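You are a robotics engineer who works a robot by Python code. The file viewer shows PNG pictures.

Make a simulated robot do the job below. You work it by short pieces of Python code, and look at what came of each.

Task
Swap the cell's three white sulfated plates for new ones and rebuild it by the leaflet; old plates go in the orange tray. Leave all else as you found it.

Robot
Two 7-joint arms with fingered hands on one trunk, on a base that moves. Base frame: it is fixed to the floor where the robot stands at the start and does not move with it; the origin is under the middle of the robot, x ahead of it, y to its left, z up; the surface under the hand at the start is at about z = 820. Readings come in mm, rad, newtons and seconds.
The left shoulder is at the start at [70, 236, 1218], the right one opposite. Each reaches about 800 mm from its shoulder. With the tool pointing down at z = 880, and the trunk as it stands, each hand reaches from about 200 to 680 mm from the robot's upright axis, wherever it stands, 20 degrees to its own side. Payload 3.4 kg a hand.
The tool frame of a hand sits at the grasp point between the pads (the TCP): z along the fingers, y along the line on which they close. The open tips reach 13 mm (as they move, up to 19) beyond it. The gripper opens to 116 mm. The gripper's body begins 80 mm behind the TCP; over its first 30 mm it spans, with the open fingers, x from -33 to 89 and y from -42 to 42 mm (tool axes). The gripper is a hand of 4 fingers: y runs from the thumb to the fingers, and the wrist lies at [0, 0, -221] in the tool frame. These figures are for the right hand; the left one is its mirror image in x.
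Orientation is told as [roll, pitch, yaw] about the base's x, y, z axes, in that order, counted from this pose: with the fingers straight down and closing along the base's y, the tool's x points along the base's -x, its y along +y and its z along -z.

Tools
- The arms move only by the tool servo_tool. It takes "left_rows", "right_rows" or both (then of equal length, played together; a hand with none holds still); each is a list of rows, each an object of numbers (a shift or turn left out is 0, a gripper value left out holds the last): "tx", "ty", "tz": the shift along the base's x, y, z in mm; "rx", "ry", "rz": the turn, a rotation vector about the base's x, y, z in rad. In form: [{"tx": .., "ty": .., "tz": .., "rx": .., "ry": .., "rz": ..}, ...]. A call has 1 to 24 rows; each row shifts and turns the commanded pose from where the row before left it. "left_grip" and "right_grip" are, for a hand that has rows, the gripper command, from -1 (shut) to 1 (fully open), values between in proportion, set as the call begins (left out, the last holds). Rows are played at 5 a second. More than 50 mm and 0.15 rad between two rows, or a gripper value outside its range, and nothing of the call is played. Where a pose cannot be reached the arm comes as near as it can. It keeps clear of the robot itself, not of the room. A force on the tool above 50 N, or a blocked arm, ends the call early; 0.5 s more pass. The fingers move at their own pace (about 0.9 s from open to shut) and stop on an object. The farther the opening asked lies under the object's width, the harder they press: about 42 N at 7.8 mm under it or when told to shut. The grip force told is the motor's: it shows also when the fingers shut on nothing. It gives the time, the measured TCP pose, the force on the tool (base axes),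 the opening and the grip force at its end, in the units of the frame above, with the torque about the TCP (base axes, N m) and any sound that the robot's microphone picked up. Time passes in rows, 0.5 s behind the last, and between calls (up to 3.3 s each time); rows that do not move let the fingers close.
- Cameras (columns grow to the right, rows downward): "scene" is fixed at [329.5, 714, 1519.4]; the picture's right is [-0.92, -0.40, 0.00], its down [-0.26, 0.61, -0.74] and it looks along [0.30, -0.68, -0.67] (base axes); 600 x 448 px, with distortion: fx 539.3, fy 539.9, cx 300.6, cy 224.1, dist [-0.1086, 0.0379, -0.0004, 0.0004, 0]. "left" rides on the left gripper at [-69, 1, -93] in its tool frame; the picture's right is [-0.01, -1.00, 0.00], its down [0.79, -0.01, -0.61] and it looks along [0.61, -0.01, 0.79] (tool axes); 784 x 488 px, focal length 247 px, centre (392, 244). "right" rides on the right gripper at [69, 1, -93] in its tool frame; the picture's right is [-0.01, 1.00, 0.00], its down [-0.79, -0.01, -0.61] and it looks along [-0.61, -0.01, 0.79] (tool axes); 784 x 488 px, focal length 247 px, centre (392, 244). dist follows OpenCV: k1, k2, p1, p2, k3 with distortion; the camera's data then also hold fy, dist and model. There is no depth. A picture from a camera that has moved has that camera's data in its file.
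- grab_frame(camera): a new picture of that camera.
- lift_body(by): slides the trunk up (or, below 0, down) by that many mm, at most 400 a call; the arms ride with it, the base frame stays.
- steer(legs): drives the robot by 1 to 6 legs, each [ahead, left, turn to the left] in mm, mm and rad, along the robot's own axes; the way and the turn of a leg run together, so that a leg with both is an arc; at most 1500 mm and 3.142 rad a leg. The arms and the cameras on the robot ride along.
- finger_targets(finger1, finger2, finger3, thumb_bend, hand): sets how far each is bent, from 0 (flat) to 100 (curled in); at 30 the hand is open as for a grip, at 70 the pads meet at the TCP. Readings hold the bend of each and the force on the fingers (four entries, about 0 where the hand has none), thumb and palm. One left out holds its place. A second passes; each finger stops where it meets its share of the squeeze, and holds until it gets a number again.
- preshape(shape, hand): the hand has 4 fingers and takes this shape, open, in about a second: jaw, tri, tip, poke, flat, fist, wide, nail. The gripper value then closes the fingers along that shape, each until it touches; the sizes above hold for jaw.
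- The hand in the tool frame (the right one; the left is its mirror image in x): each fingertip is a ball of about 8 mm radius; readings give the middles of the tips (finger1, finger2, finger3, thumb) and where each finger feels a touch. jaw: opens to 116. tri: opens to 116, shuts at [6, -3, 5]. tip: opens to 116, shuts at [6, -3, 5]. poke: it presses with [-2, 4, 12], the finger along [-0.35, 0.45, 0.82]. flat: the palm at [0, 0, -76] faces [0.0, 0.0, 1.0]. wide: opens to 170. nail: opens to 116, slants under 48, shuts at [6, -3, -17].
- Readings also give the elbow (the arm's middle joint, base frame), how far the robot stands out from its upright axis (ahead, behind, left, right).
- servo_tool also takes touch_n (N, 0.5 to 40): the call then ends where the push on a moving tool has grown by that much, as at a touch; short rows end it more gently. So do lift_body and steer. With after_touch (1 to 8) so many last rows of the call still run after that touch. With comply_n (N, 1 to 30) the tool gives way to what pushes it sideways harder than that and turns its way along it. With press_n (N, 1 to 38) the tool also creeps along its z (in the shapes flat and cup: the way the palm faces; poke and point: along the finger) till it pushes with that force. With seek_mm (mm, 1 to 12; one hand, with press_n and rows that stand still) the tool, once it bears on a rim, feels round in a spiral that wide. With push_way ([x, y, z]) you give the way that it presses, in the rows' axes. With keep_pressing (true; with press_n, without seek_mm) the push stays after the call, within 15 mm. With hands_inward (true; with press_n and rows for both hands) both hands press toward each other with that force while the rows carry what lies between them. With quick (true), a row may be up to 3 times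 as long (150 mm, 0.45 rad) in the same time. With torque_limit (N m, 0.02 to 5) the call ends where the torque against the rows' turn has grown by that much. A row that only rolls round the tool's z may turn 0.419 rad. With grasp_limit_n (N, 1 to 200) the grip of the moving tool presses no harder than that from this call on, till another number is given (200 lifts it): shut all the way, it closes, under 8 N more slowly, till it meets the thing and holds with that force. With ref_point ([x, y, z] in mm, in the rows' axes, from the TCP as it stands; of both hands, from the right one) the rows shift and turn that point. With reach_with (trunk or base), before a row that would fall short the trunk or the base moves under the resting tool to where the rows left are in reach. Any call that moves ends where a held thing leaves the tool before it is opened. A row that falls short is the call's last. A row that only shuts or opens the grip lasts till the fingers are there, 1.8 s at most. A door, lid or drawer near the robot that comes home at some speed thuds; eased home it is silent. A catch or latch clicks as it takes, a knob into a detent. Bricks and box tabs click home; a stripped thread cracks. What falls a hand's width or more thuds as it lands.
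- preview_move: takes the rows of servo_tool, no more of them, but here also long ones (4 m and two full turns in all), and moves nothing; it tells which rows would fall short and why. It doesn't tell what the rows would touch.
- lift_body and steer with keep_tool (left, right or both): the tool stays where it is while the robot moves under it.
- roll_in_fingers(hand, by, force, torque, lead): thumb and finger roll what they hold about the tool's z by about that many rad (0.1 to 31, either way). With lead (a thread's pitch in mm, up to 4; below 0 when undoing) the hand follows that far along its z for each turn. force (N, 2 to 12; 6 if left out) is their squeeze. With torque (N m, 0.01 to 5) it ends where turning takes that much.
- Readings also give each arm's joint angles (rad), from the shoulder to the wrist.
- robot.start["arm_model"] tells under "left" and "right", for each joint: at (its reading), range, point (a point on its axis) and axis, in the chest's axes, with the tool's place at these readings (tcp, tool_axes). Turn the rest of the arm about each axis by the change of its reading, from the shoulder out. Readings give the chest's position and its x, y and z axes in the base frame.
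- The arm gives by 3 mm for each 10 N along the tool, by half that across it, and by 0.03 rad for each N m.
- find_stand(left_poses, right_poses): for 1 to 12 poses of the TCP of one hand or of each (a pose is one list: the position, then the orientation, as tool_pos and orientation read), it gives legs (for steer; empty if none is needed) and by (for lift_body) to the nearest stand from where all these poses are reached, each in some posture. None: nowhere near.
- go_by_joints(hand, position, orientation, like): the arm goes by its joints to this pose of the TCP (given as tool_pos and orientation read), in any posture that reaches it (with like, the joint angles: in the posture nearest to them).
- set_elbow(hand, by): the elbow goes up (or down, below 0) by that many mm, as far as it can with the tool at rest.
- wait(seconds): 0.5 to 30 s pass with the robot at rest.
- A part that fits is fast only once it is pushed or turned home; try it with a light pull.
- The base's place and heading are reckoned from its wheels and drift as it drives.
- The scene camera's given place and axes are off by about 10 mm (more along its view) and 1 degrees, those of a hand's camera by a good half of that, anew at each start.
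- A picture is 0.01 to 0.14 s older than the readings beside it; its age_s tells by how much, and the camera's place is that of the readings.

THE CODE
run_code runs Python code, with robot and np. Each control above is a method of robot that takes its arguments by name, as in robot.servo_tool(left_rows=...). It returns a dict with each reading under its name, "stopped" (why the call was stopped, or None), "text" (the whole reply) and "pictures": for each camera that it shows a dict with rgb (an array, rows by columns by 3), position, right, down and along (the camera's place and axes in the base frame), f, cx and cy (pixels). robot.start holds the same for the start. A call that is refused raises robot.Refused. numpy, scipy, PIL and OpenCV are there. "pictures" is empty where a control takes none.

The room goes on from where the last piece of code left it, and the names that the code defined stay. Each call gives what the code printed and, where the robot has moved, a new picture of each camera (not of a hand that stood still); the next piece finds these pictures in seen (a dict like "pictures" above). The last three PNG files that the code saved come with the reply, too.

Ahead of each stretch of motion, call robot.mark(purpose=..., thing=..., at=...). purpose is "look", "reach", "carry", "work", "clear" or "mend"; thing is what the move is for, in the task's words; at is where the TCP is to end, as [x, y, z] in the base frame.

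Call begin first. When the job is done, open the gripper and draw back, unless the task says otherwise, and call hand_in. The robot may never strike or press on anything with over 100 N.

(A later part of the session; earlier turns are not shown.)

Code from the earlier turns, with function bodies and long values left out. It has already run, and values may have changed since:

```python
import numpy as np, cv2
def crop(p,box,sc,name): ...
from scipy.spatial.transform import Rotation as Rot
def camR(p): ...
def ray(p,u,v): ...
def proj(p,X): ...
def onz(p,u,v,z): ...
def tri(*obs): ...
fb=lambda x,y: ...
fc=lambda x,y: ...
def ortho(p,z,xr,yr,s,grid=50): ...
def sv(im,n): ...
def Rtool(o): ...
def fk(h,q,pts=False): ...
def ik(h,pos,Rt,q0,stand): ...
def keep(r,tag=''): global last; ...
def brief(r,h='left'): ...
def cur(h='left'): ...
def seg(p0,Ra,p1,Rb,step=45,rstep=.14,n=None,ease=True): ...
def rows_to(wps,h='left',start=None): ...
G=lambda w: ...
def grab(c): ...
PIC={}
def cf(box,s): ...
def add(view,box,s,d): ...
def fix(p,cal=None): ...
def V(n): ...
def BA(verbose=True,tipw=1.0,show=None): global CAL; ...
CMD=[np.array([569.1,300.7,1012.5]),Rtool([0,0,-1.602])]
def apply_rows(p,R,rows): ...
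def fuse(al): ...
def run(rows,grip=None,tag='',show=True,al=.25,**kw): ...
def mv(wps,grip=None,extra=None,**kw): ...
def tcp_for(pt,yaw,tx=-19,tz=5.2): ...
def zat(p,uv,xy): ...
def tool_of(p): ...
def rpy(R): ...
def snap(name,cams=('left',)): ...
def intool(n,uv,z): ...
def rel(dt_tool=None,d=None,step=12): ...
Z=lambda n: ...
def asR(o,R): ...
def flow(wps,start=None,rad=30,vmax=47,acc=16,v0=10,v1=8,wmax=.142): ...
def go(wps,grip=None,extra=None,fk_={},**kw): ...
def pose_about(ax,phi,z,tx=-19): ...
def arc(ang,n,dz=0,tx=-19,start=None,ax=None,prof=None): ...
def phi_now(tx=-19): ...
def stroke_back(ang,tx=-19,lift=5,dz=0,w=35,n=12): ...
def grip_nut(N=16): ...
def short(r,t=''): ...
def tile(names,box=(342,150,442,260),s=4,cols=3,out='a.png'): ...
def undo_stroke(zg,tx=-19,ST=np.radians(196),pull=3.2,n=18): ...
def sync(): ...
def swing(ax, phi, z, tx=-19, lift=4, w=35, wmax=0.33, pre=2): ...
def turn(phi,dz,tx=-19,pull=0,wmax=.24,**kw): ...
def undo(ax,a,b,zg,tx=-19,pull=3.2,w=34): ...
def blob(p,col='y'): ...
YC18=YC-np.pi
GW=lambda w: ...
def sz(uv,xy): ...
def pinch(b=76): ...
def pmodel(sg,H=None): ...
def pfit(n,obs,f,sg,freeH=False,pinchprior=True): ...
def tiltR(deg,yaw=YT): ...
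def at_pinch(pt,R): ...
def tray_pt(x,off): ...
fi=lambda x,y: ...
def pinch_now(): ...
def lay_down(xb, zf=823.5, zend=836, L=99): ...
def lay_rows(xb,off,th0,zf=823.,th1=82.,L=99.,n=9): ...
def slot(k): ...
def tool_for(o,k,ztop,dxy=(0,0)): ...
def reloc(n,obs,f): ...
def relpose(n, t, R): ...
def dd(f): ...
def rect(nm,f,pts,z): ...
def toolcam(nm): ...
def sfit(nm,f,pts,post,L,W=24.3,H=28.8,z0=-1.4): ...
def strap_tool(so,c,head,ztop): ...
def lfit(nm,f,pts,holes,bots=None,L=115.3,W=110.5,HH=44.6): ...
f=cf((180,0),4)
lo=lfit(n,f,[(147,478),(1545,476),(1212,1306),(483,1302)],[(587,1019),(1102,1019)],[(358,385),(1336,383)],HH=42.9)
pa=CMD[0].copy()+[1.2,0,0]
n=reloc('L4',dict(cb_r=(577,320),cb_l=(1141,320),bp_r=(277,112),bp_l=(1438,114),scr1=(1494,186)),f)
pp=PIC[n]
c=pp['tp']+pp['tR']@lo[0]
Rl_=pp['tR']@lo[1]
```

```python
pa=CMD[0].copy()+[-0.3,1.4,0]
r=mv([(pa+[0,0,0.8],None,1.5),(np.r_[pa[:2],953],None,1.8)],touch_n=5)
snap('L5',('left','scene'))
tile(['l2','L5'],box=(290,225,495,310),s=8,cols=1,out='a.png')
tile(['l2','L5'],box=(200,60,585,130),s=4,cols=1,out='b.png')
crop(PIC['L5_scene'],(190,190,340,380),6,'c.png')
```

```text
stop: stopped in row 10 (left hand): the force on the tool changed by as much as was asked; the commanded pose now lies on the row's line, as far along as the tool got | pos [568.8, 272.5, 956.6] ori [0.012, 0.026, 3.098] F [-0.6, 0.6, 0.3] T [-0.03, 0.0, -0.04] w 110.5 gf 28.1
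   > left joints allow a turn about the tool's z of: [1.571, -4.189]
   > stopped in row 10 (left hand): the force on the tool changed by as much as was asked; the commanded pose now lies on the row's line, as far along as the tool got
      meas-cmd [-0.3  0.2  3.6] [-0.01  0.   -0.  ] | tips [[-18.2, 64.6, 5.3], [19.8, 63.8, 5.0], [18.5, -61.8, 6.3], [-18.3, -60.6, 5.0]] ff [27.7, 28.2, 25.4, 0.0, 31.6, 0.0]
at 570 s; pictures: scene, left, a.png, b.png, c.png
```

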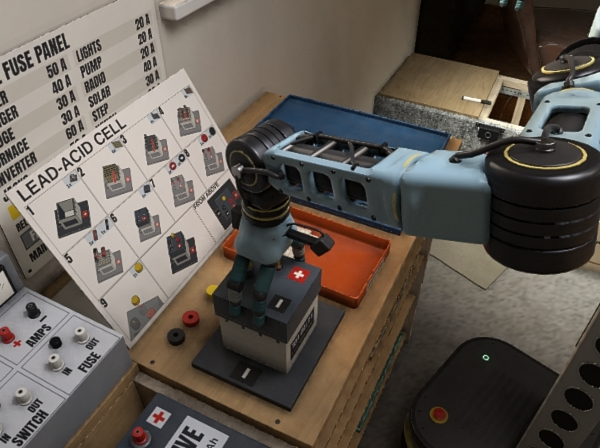

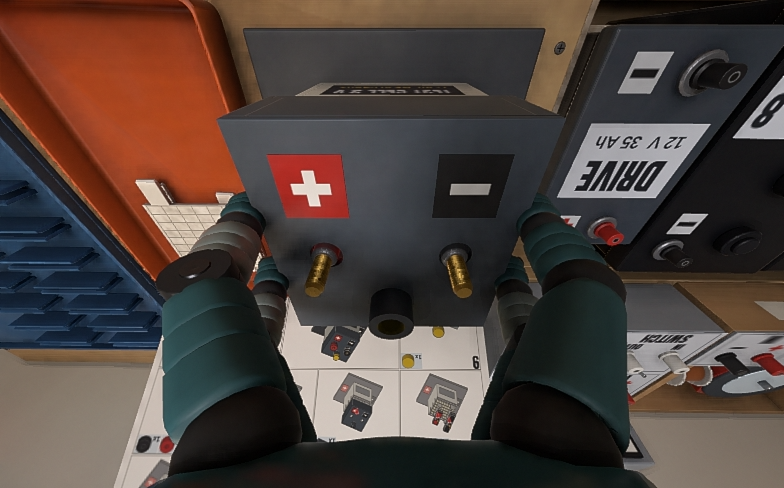

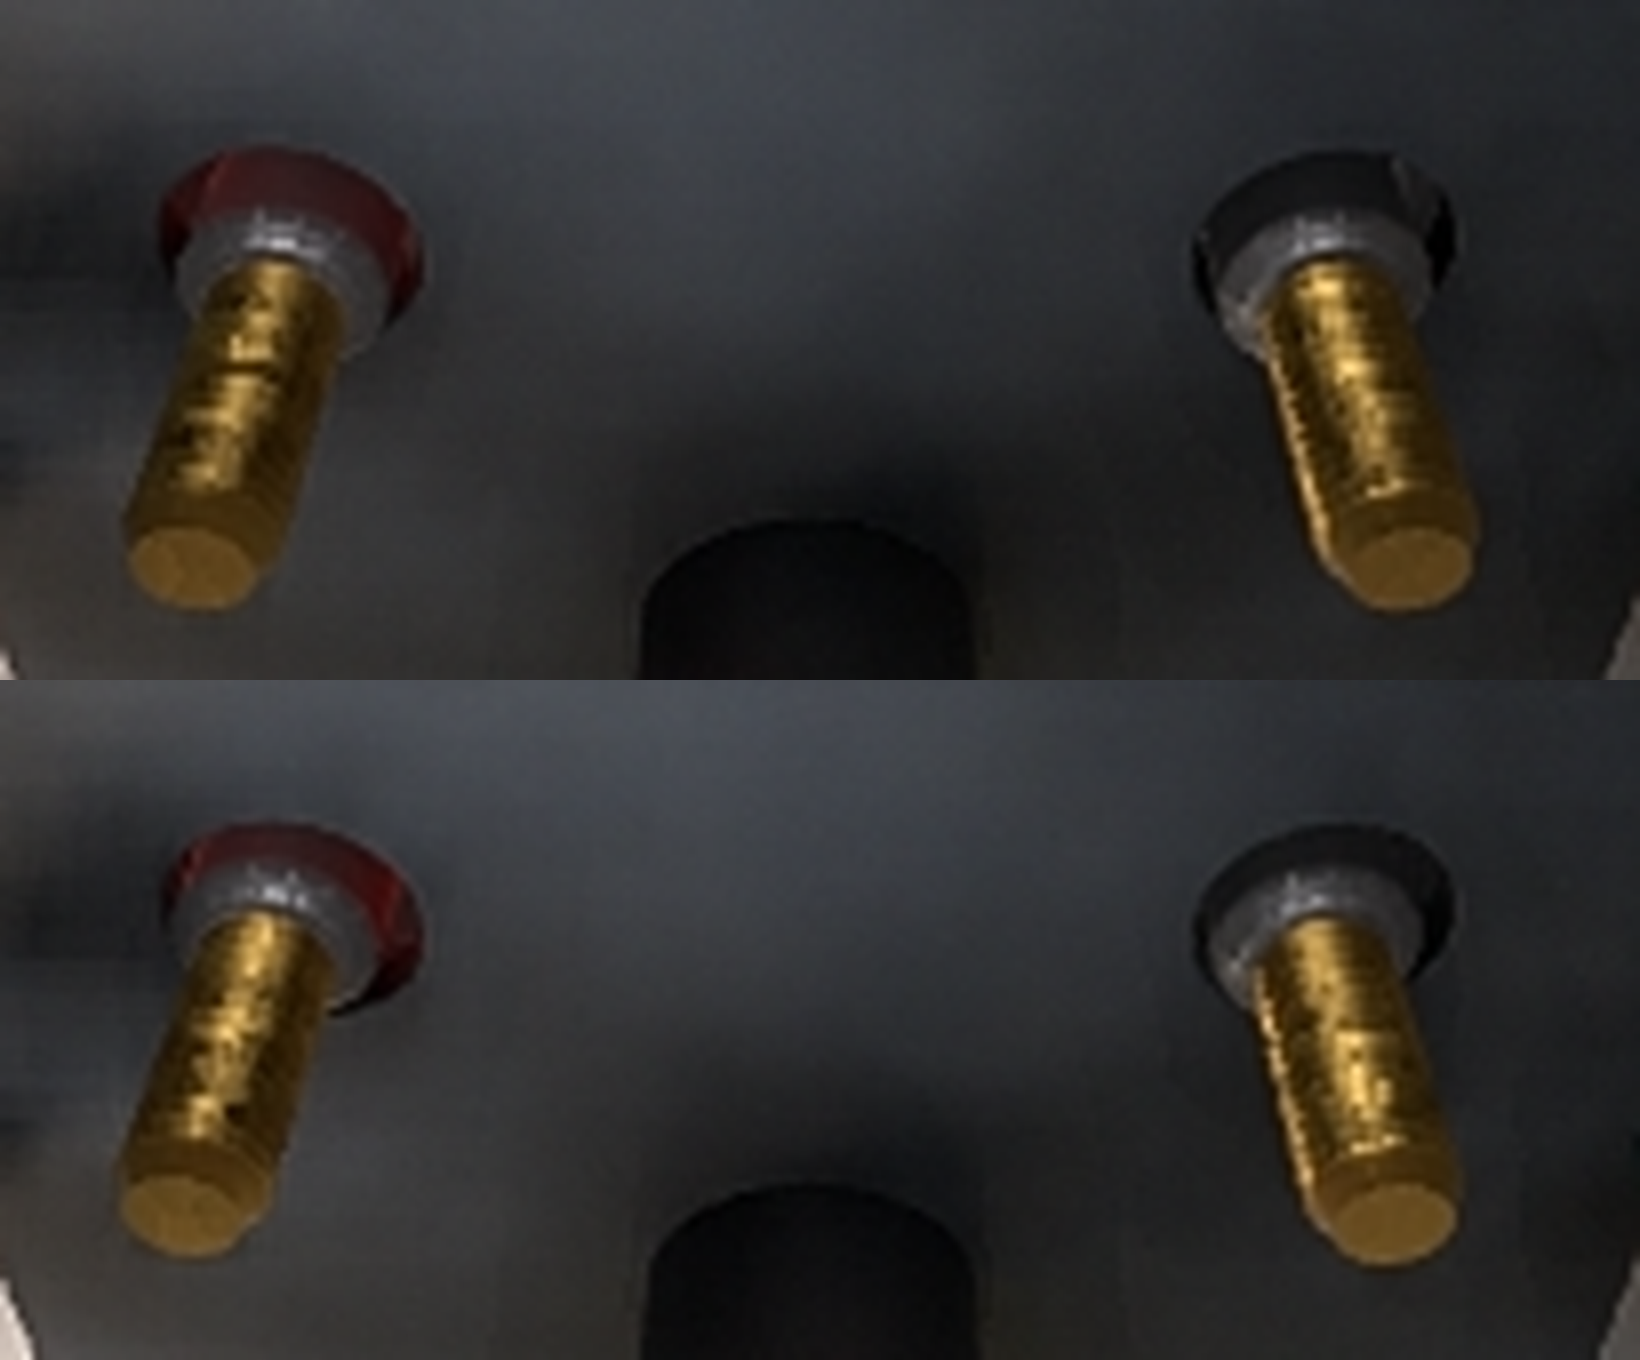

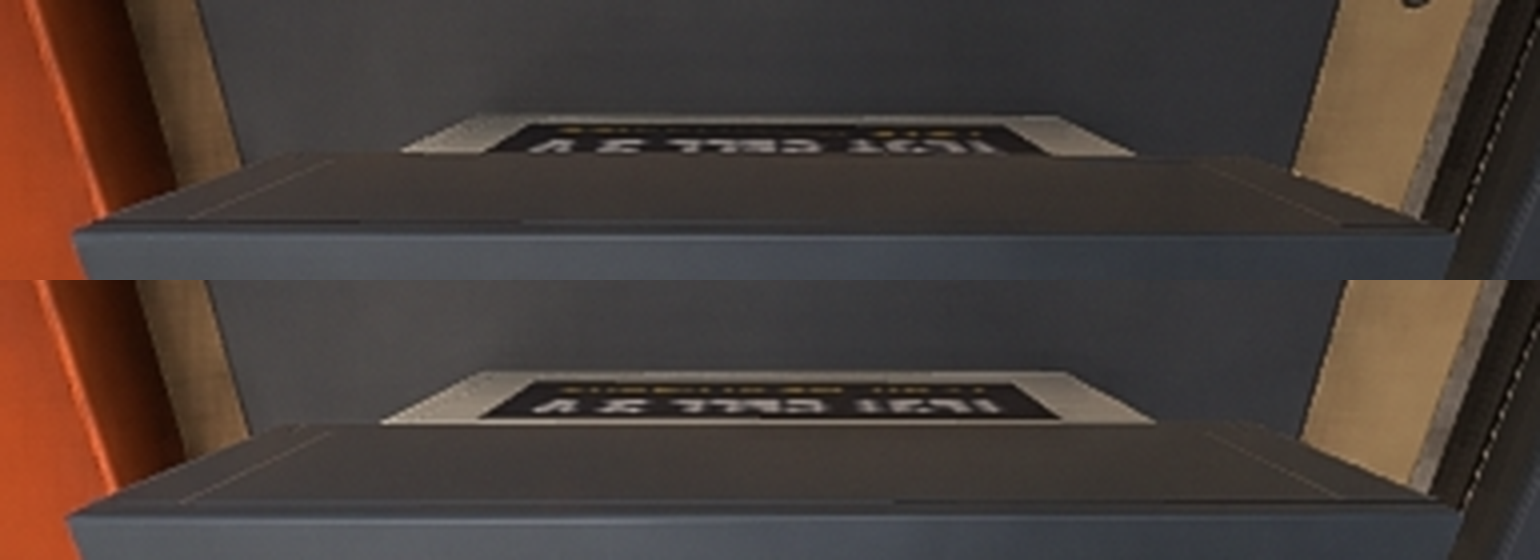

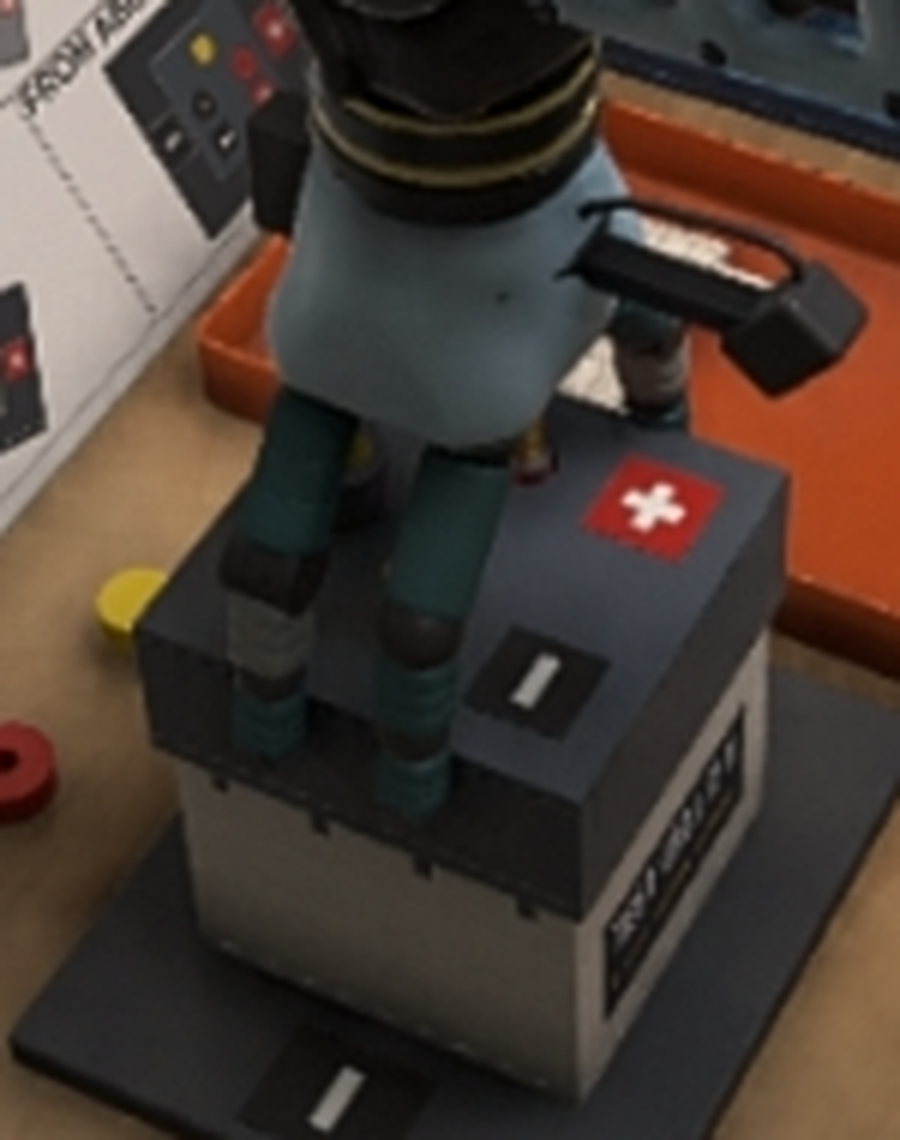

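```python
robot.mark(purpose='work',thing='lid (press home)',at=[568.3,272.5,955])
r=run([dict(tx=-0.6)]+Z(8),press_n=20,push_way=[0,0,-1])
snap('L6',('left','scene'))
tile(['l2','L6'],box=(290,225,495,310),s=8,cols=1,out='a.png')
tile(['l2','L6'],box=(200,60,585,130),s=4,cols=1,out='b.png')
```

```text
stop: None | pos [568.0, 272.6, 955.0] ori [0.009, 0.034, 3.099] F [-0.9, 2.1, 19.3] T [-0.06, 0.06, 0.0] w 110.5 gf 28.0
   > left joints allow a turn about the tool's z of: [1.571, -4.189]
   > heard: snap
      meas-cmd [-0.2  0.1 -1.6] [ 0.   -0.01  0.  ] | tips [[-18.2, 64.6, 5.3], [19.8, 63.8, 5.0], [18.5, -61.8, 6.3], [-18.3, -60.6, 5.0]] ff [29.7, 29.2, 28.8, 0.0, 31.7, 0.0]
at 572 s; pictures: scene, a.png, b.png
```

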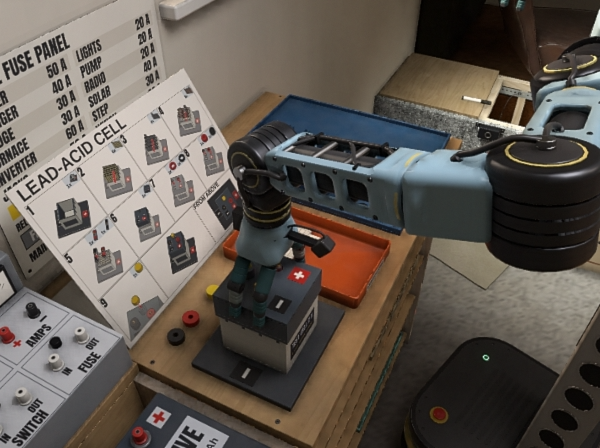

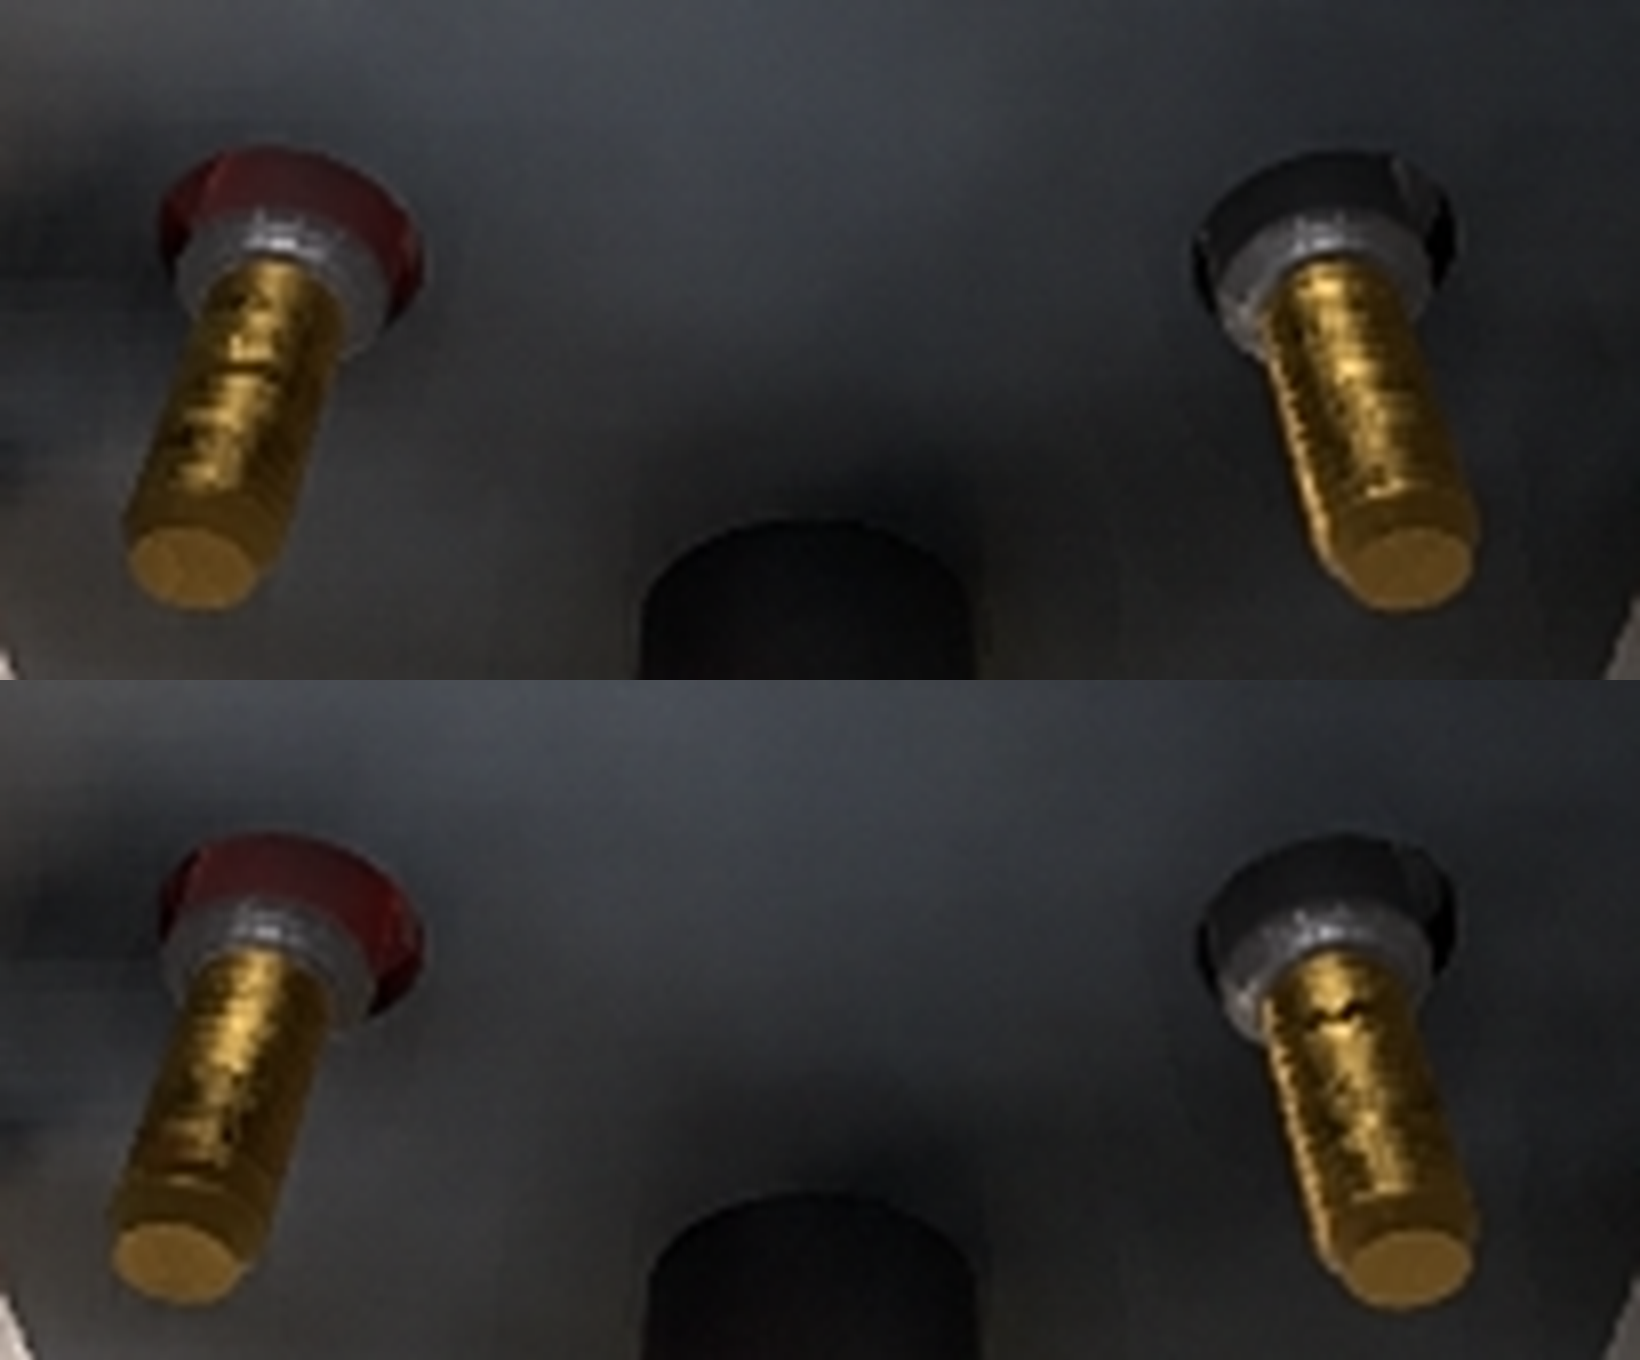

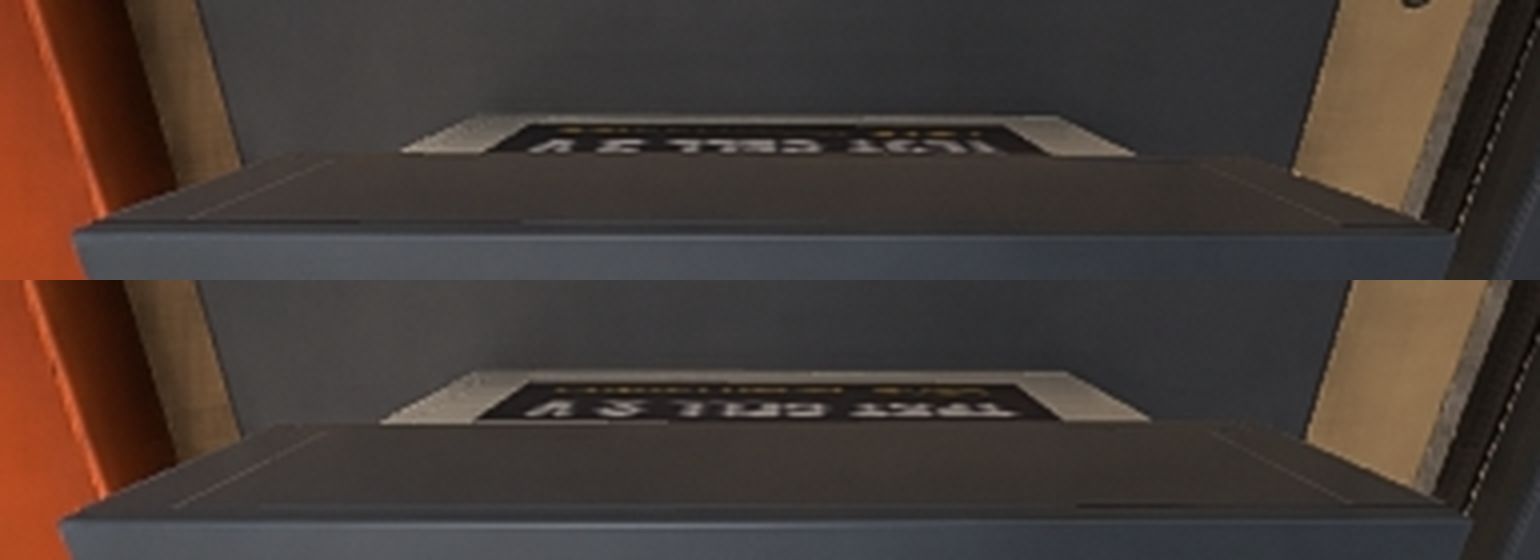

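```python
r=run(Z(7),press_n=4,push_way=[0,0,1])
snap('L7',('left',))
tile(['L6','L7'],box=(290,225,495,310),s=8,cols=1,out='a.png')
```

```text
stop: None | pos [566.9, 273.7, 962.7] ori [0.009, 0.025, 3.099] F [0.4, -0.7, -1.1] T [0.0, 0.0, 0.01] w 110.5 gf 27.9
   > left joints allow a turn about the tool's z of: [1.571, -4.189]
   > heard: pop
      meas-cmd [-1.1  1.1  7.7] [ 0.    0.01 -0.  ] | tips [[-18.2, 64.6, 5.3], [19.8, 63.8, 5.0], [19.3, -61.2, 5.8], [-18.3, -60.6, 5.0]] ff [28.7, 28.7, 27.7, 0.0, 30.6, 0.1]
at 574 s; pictures: scene, left, a.png
```

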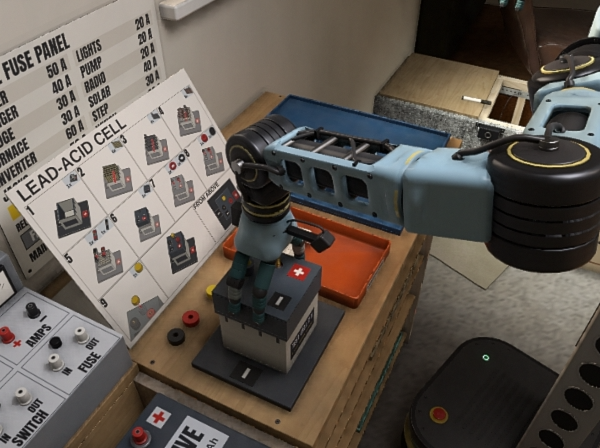

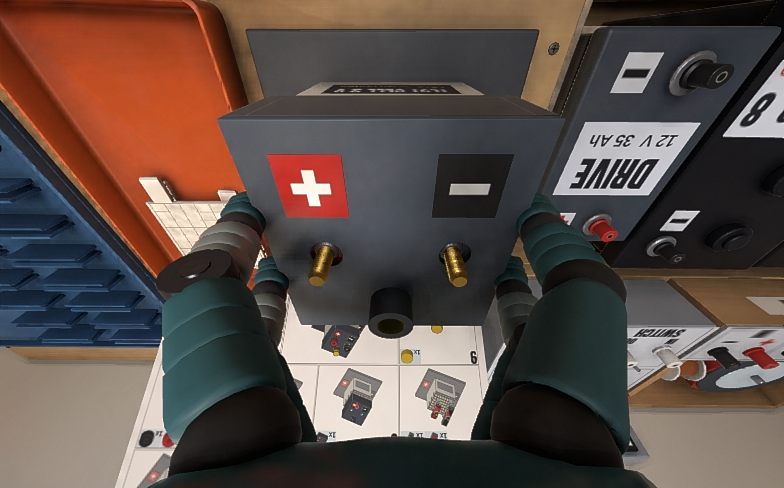

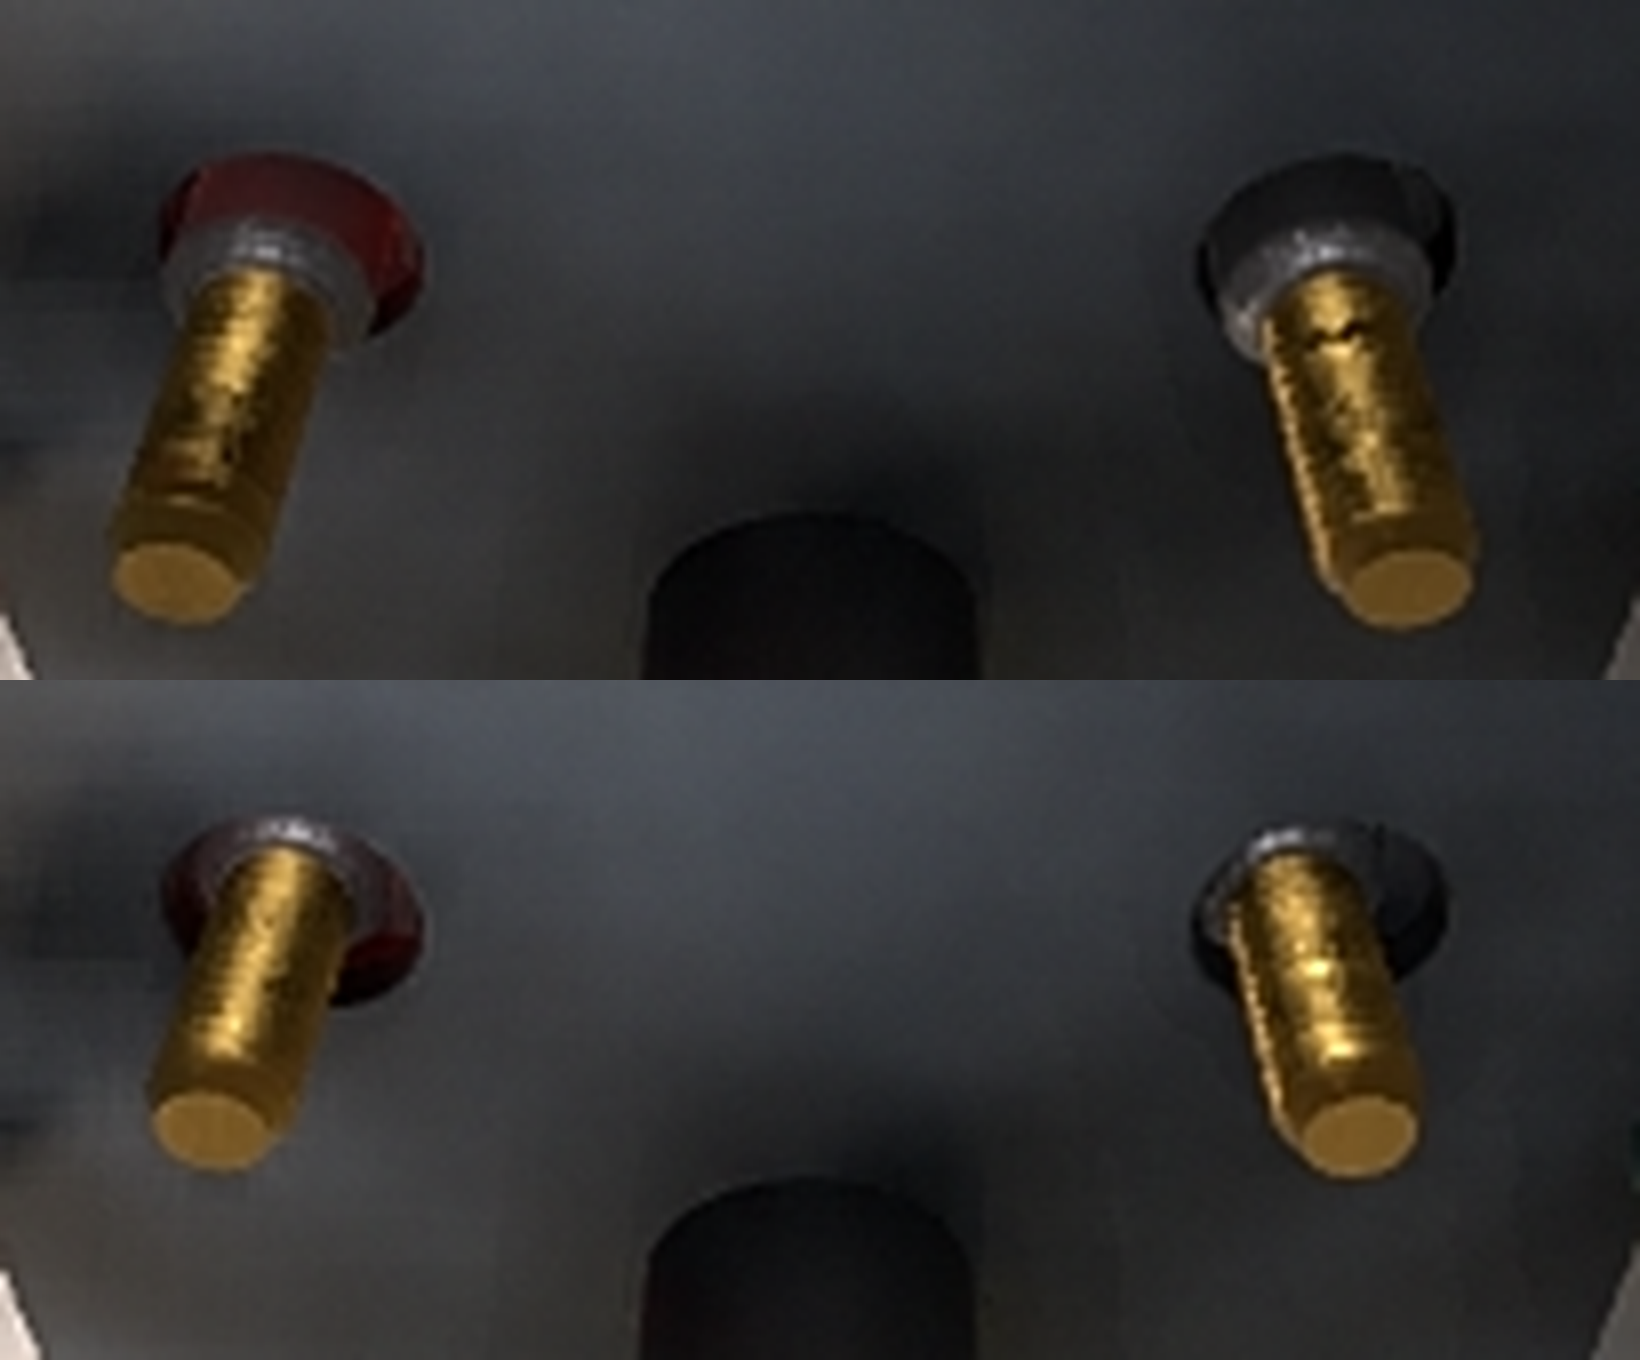

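```python
robot.mark(purpose='mend',thing='lid (lift clear and press home again)',at=[568.0,272.5,955])
pa=np.array([568.0,272.6,0])
r=mv([(np.r_[pa[:2],966.5],None,2.5),(np.r_[pa[:2],958.5],None,2.5),(np.r_[pa[:2],955],None,1.5)],touch_n=6)
r=run(Z(8),press_n=20,push_way=[0,0,-1])
snap('L8',('left',))
r=robot.wait(seconds=0.5); keep(r); brief(r)
tile(['L6','L8'],box=(290,225,495,310),s=8,cols=1,out='a.png')
```

```text
stop: None | pos [567.6, 272.6, 956.9] ori [0.01, 0.025, 3.099] F [-1.8, -0.1, -0.2] T [-0.01, -0.01, -0.06] w 110.5 gf 28.3
   > left joints allow a turn about the tool's z of: [1.571, -4.189]
      meas-cmd [-0.4  0.   1.9] [-0.  0. -0.] | tips [[-18.2, 64.6, 5.3], [19.8, 63.8, 5.0], [19.3, -61.2, 5.8], [-18.3, -60.6, 5.0]] ff [28.7, 28.7, 27.6, 0.1, 30.8, 0.0]
stop: None | pos [567.0, 271.4, 954.2] ori [0.01, 0.032, 3.098] F [-1.5, 3.9, 17.4] T [-0.09, 0.09, -0.04] w 110.5 gf 27.4
   > left joints allow a turn about the tool's z of: [1.571, -4.189]
   > heard: snap
      meas-cmd [-0.9 -1.2 -1.3] [-0.   -0.01 -0.  ] | tips [[-18.2, 64.6, 5.3], [19.8, 63.8, 5.0], [19.3, -61.2, 5.8], [-18.3, -60.6, 5.0]] ff [29.4, 29.0, 29.5, 0.1, 32.6, 0.0]
stop: None | pos [567.0, 271.4, 954.2] ori [0.01, 0.032, 3.098] F [-0.6, 4.0, 16.6] T [-0.1, 0.03, -0.06] w 110.5 gf 28.4
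at 578 s; pictures: scene, left, a.png
```

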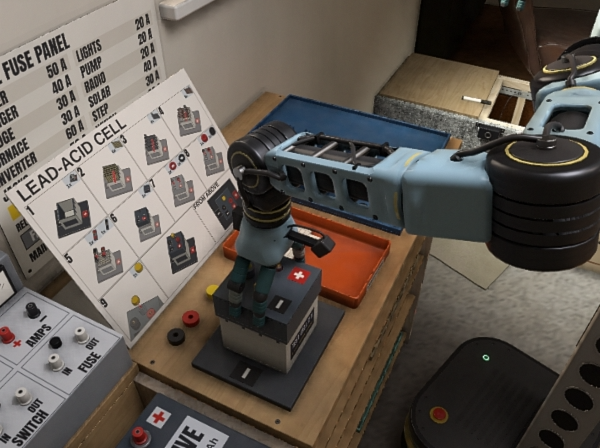

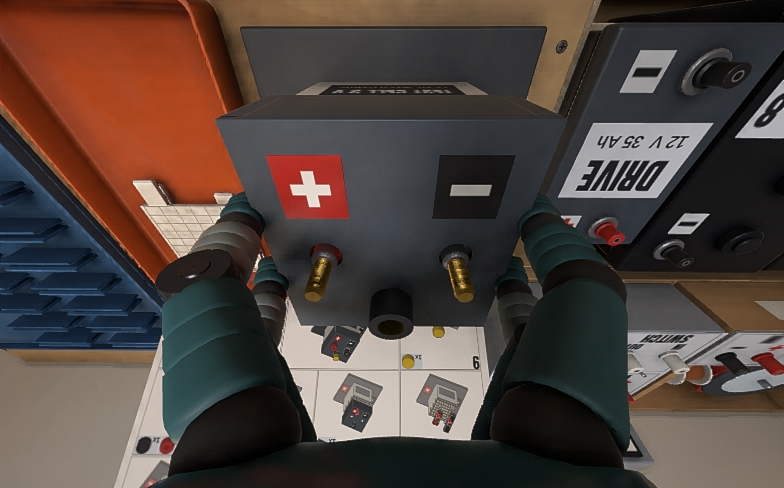

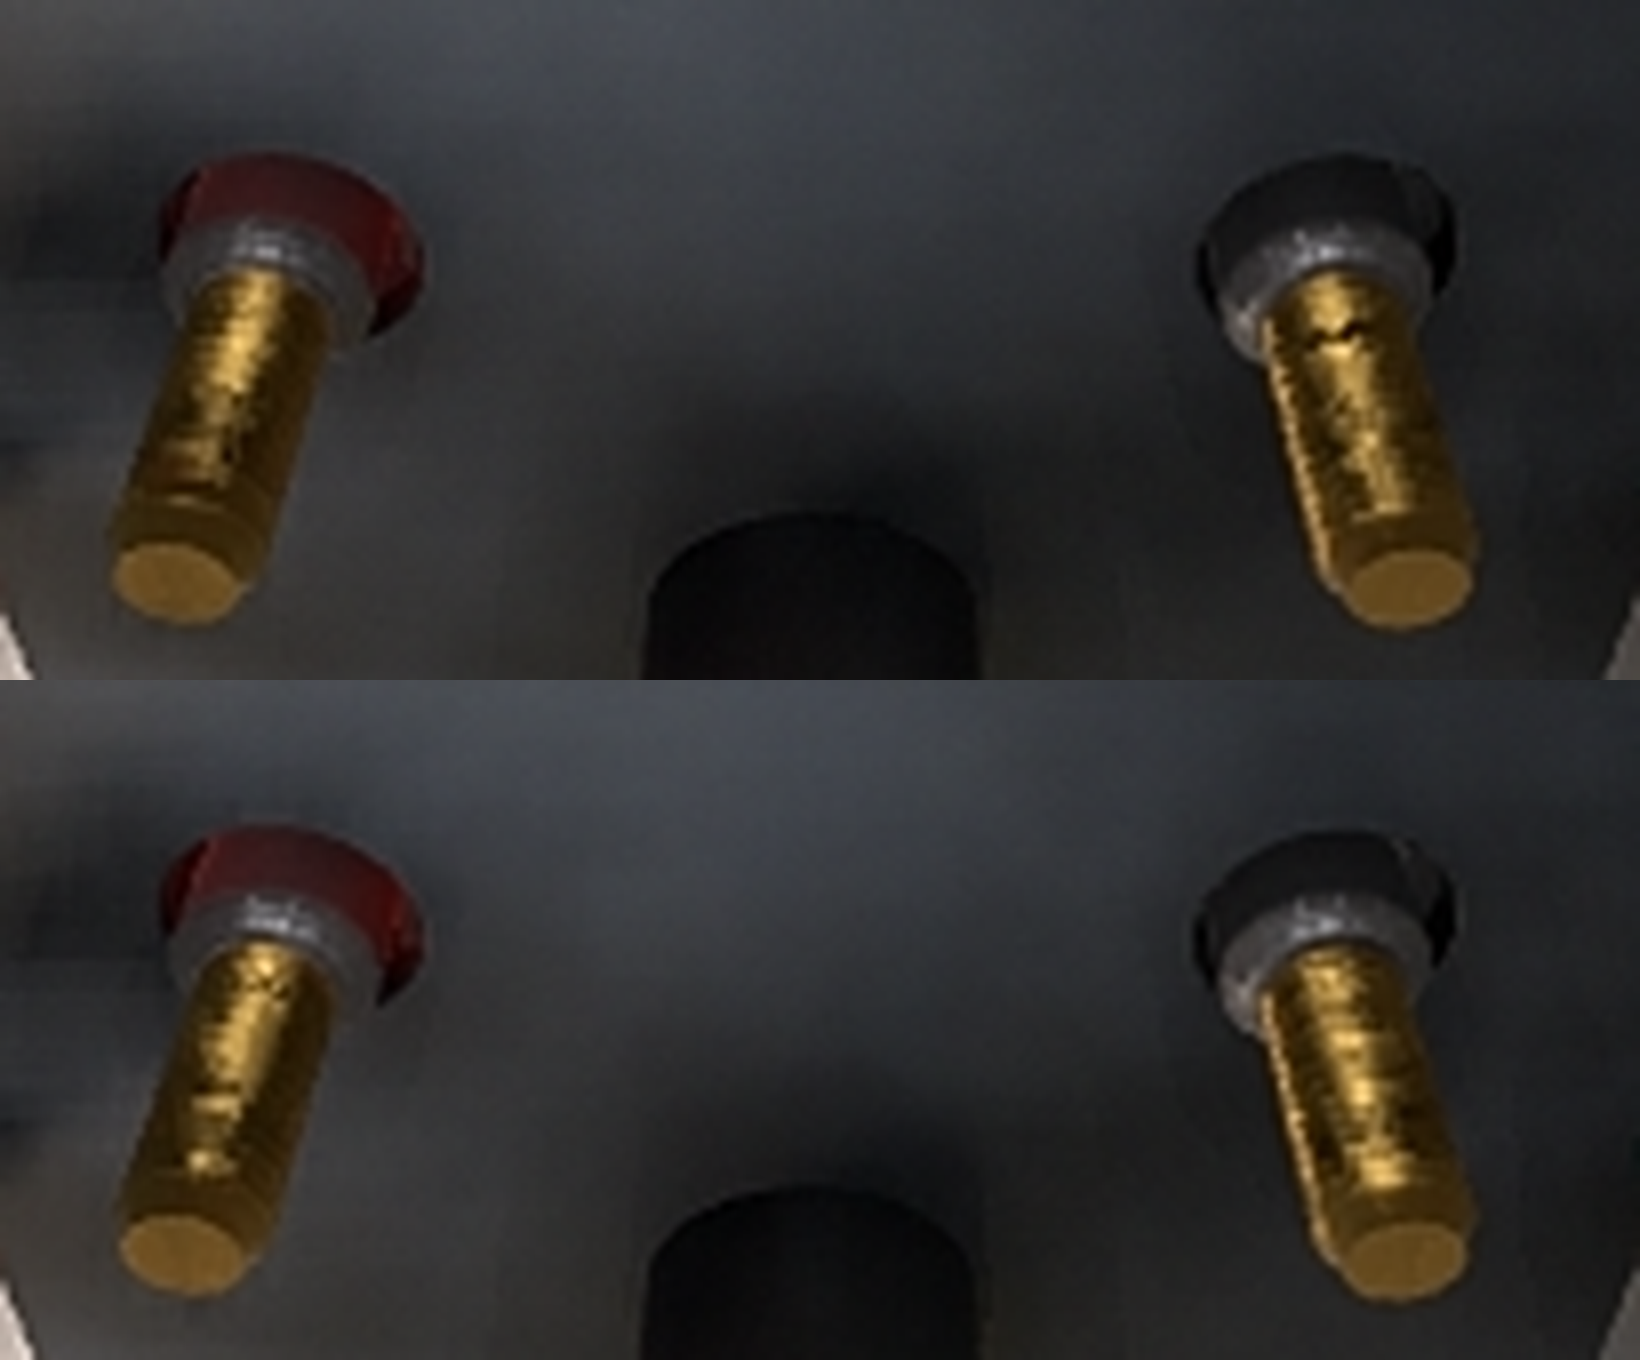

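```python
robot.mark(purpose='work',thing='lid (light pull to check it)',at=[567.5,272.0,955.5])
def Fz(r): return r['left_wrist_force'][2]
def raw(rows,grip=None,**kw):
    a=dict(left_rows=rows,**kw)
    if grip is not None: a['left_grip']=grip
    r=robot.servo_tool(**a); keep(r)
    print(r['stopped'],r['left_tool_pos'],'F',r['left_wrist_force'],'T',r['left_torque'],'w',r['left_gripper_width'],'ff',r['left_finger forces'],[l for l in r['text'].split('\n') if 'heard' in l])
    return r
r=raw([dict(tz=0.75,ty=0.25)]*2)
F=Fz(r)
if F>6:
    k=max(min((16.6-F)/1.5,4.0),2.8)
    d=(F+1.5)/k*0.85; print(k,d)
    r=raw([dict(tz=d/4)]*4+Z(2))
    F=Fz(r)
    if F>-2.2:
        d=(F+3.2)/3.6
        r=raw([dict(tz=d/2)]*2+Z(2))
snap('L9',('left',))
tile(['L8','L9'],box=(290,225,495,310),s=8,cols=1,out='a.png')
```

```text
None [567.0, 271.4, 954.4] F [-2.3, 3.6, 15.2] T [-0.1, 0.04, -0.05] w 110.5 ff [29.4, 29.0, 29.1, 0.1, 32.2, 0.0] []
2.8 5.069642857142857
None [569.4, 272.6, 956.5] F [-2.9, 1.3, 3.2] T [-0.06, 0.0, -0.02] w 110.5 ff [28.9, 28.8, 28.0, 0.0, 30.8, 0.0] []
None [569.4, 272.6, 956.6] F [-3.7, 0.7, 0.6] T [-0.06, -0.01, -0.06] w 110.5 ff [28.7, 28.6, 27.5, 0.1, 30.5, 0.1] []
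at 581 s; pictures: scene, a.png
```

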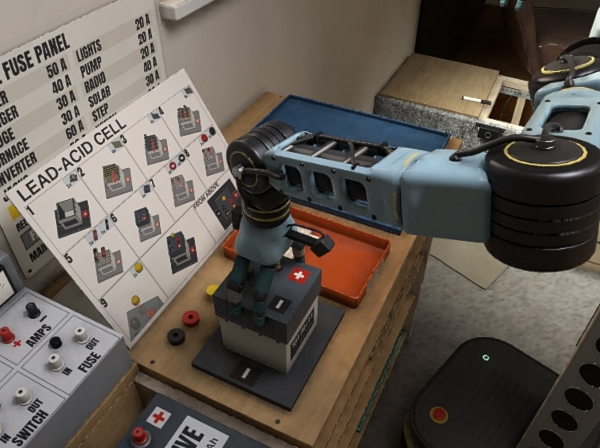

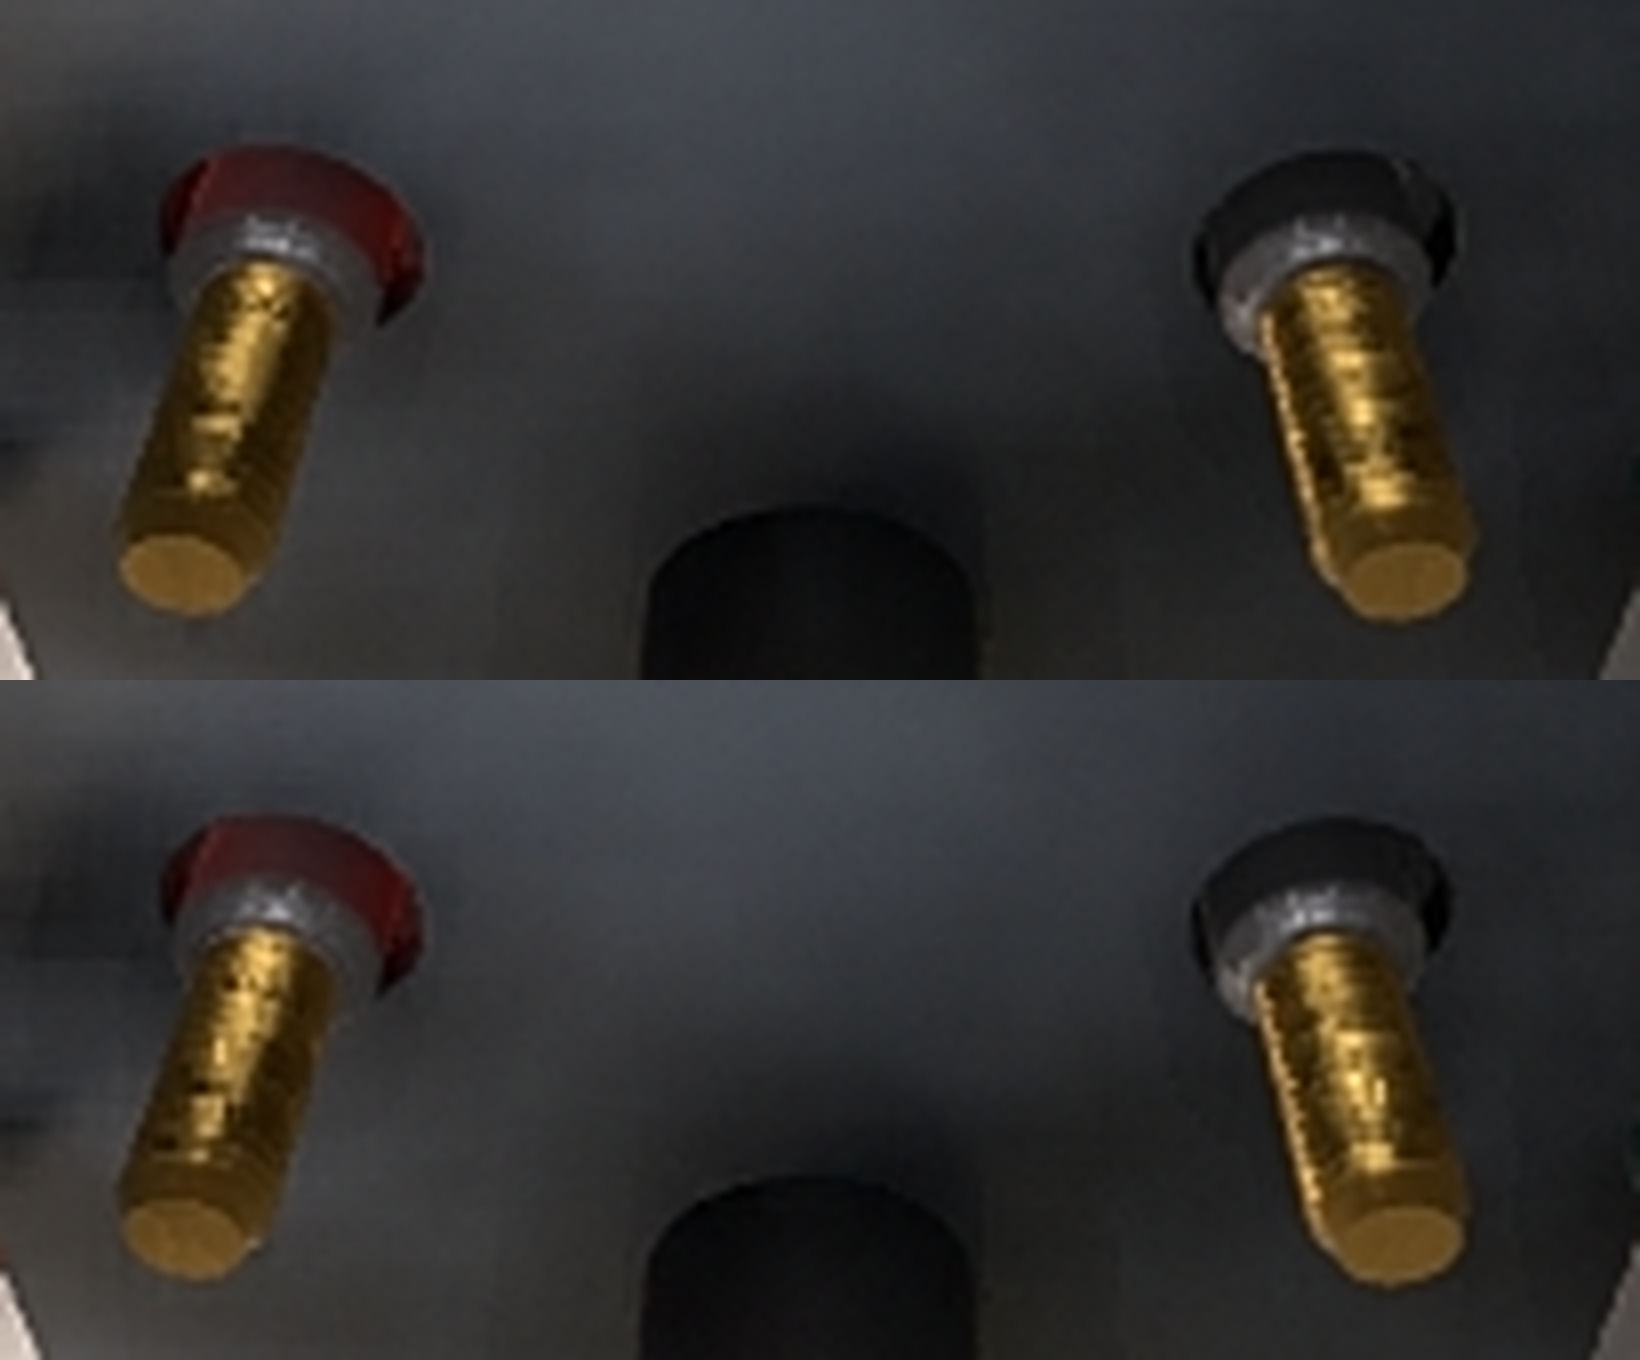

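```python
r=raw([dict(tz=0.6,tx=-0.25)]*3+Z(2))
snap('L10',('left',))
tile(['L9','L10'],box=(290,225,495,310),s=8,cols=1,out='a.png')
```

```text
None [569.4, 272.6, 956.8] F [-3.2, 0.2, -3.1] T [-0.05, 0.0, -0.01] w 110.5 ff [28.4, 28.4, 27.1, 0.1, 30.0, 0.0] []
at 582 s; pictures: scene, a.png
```

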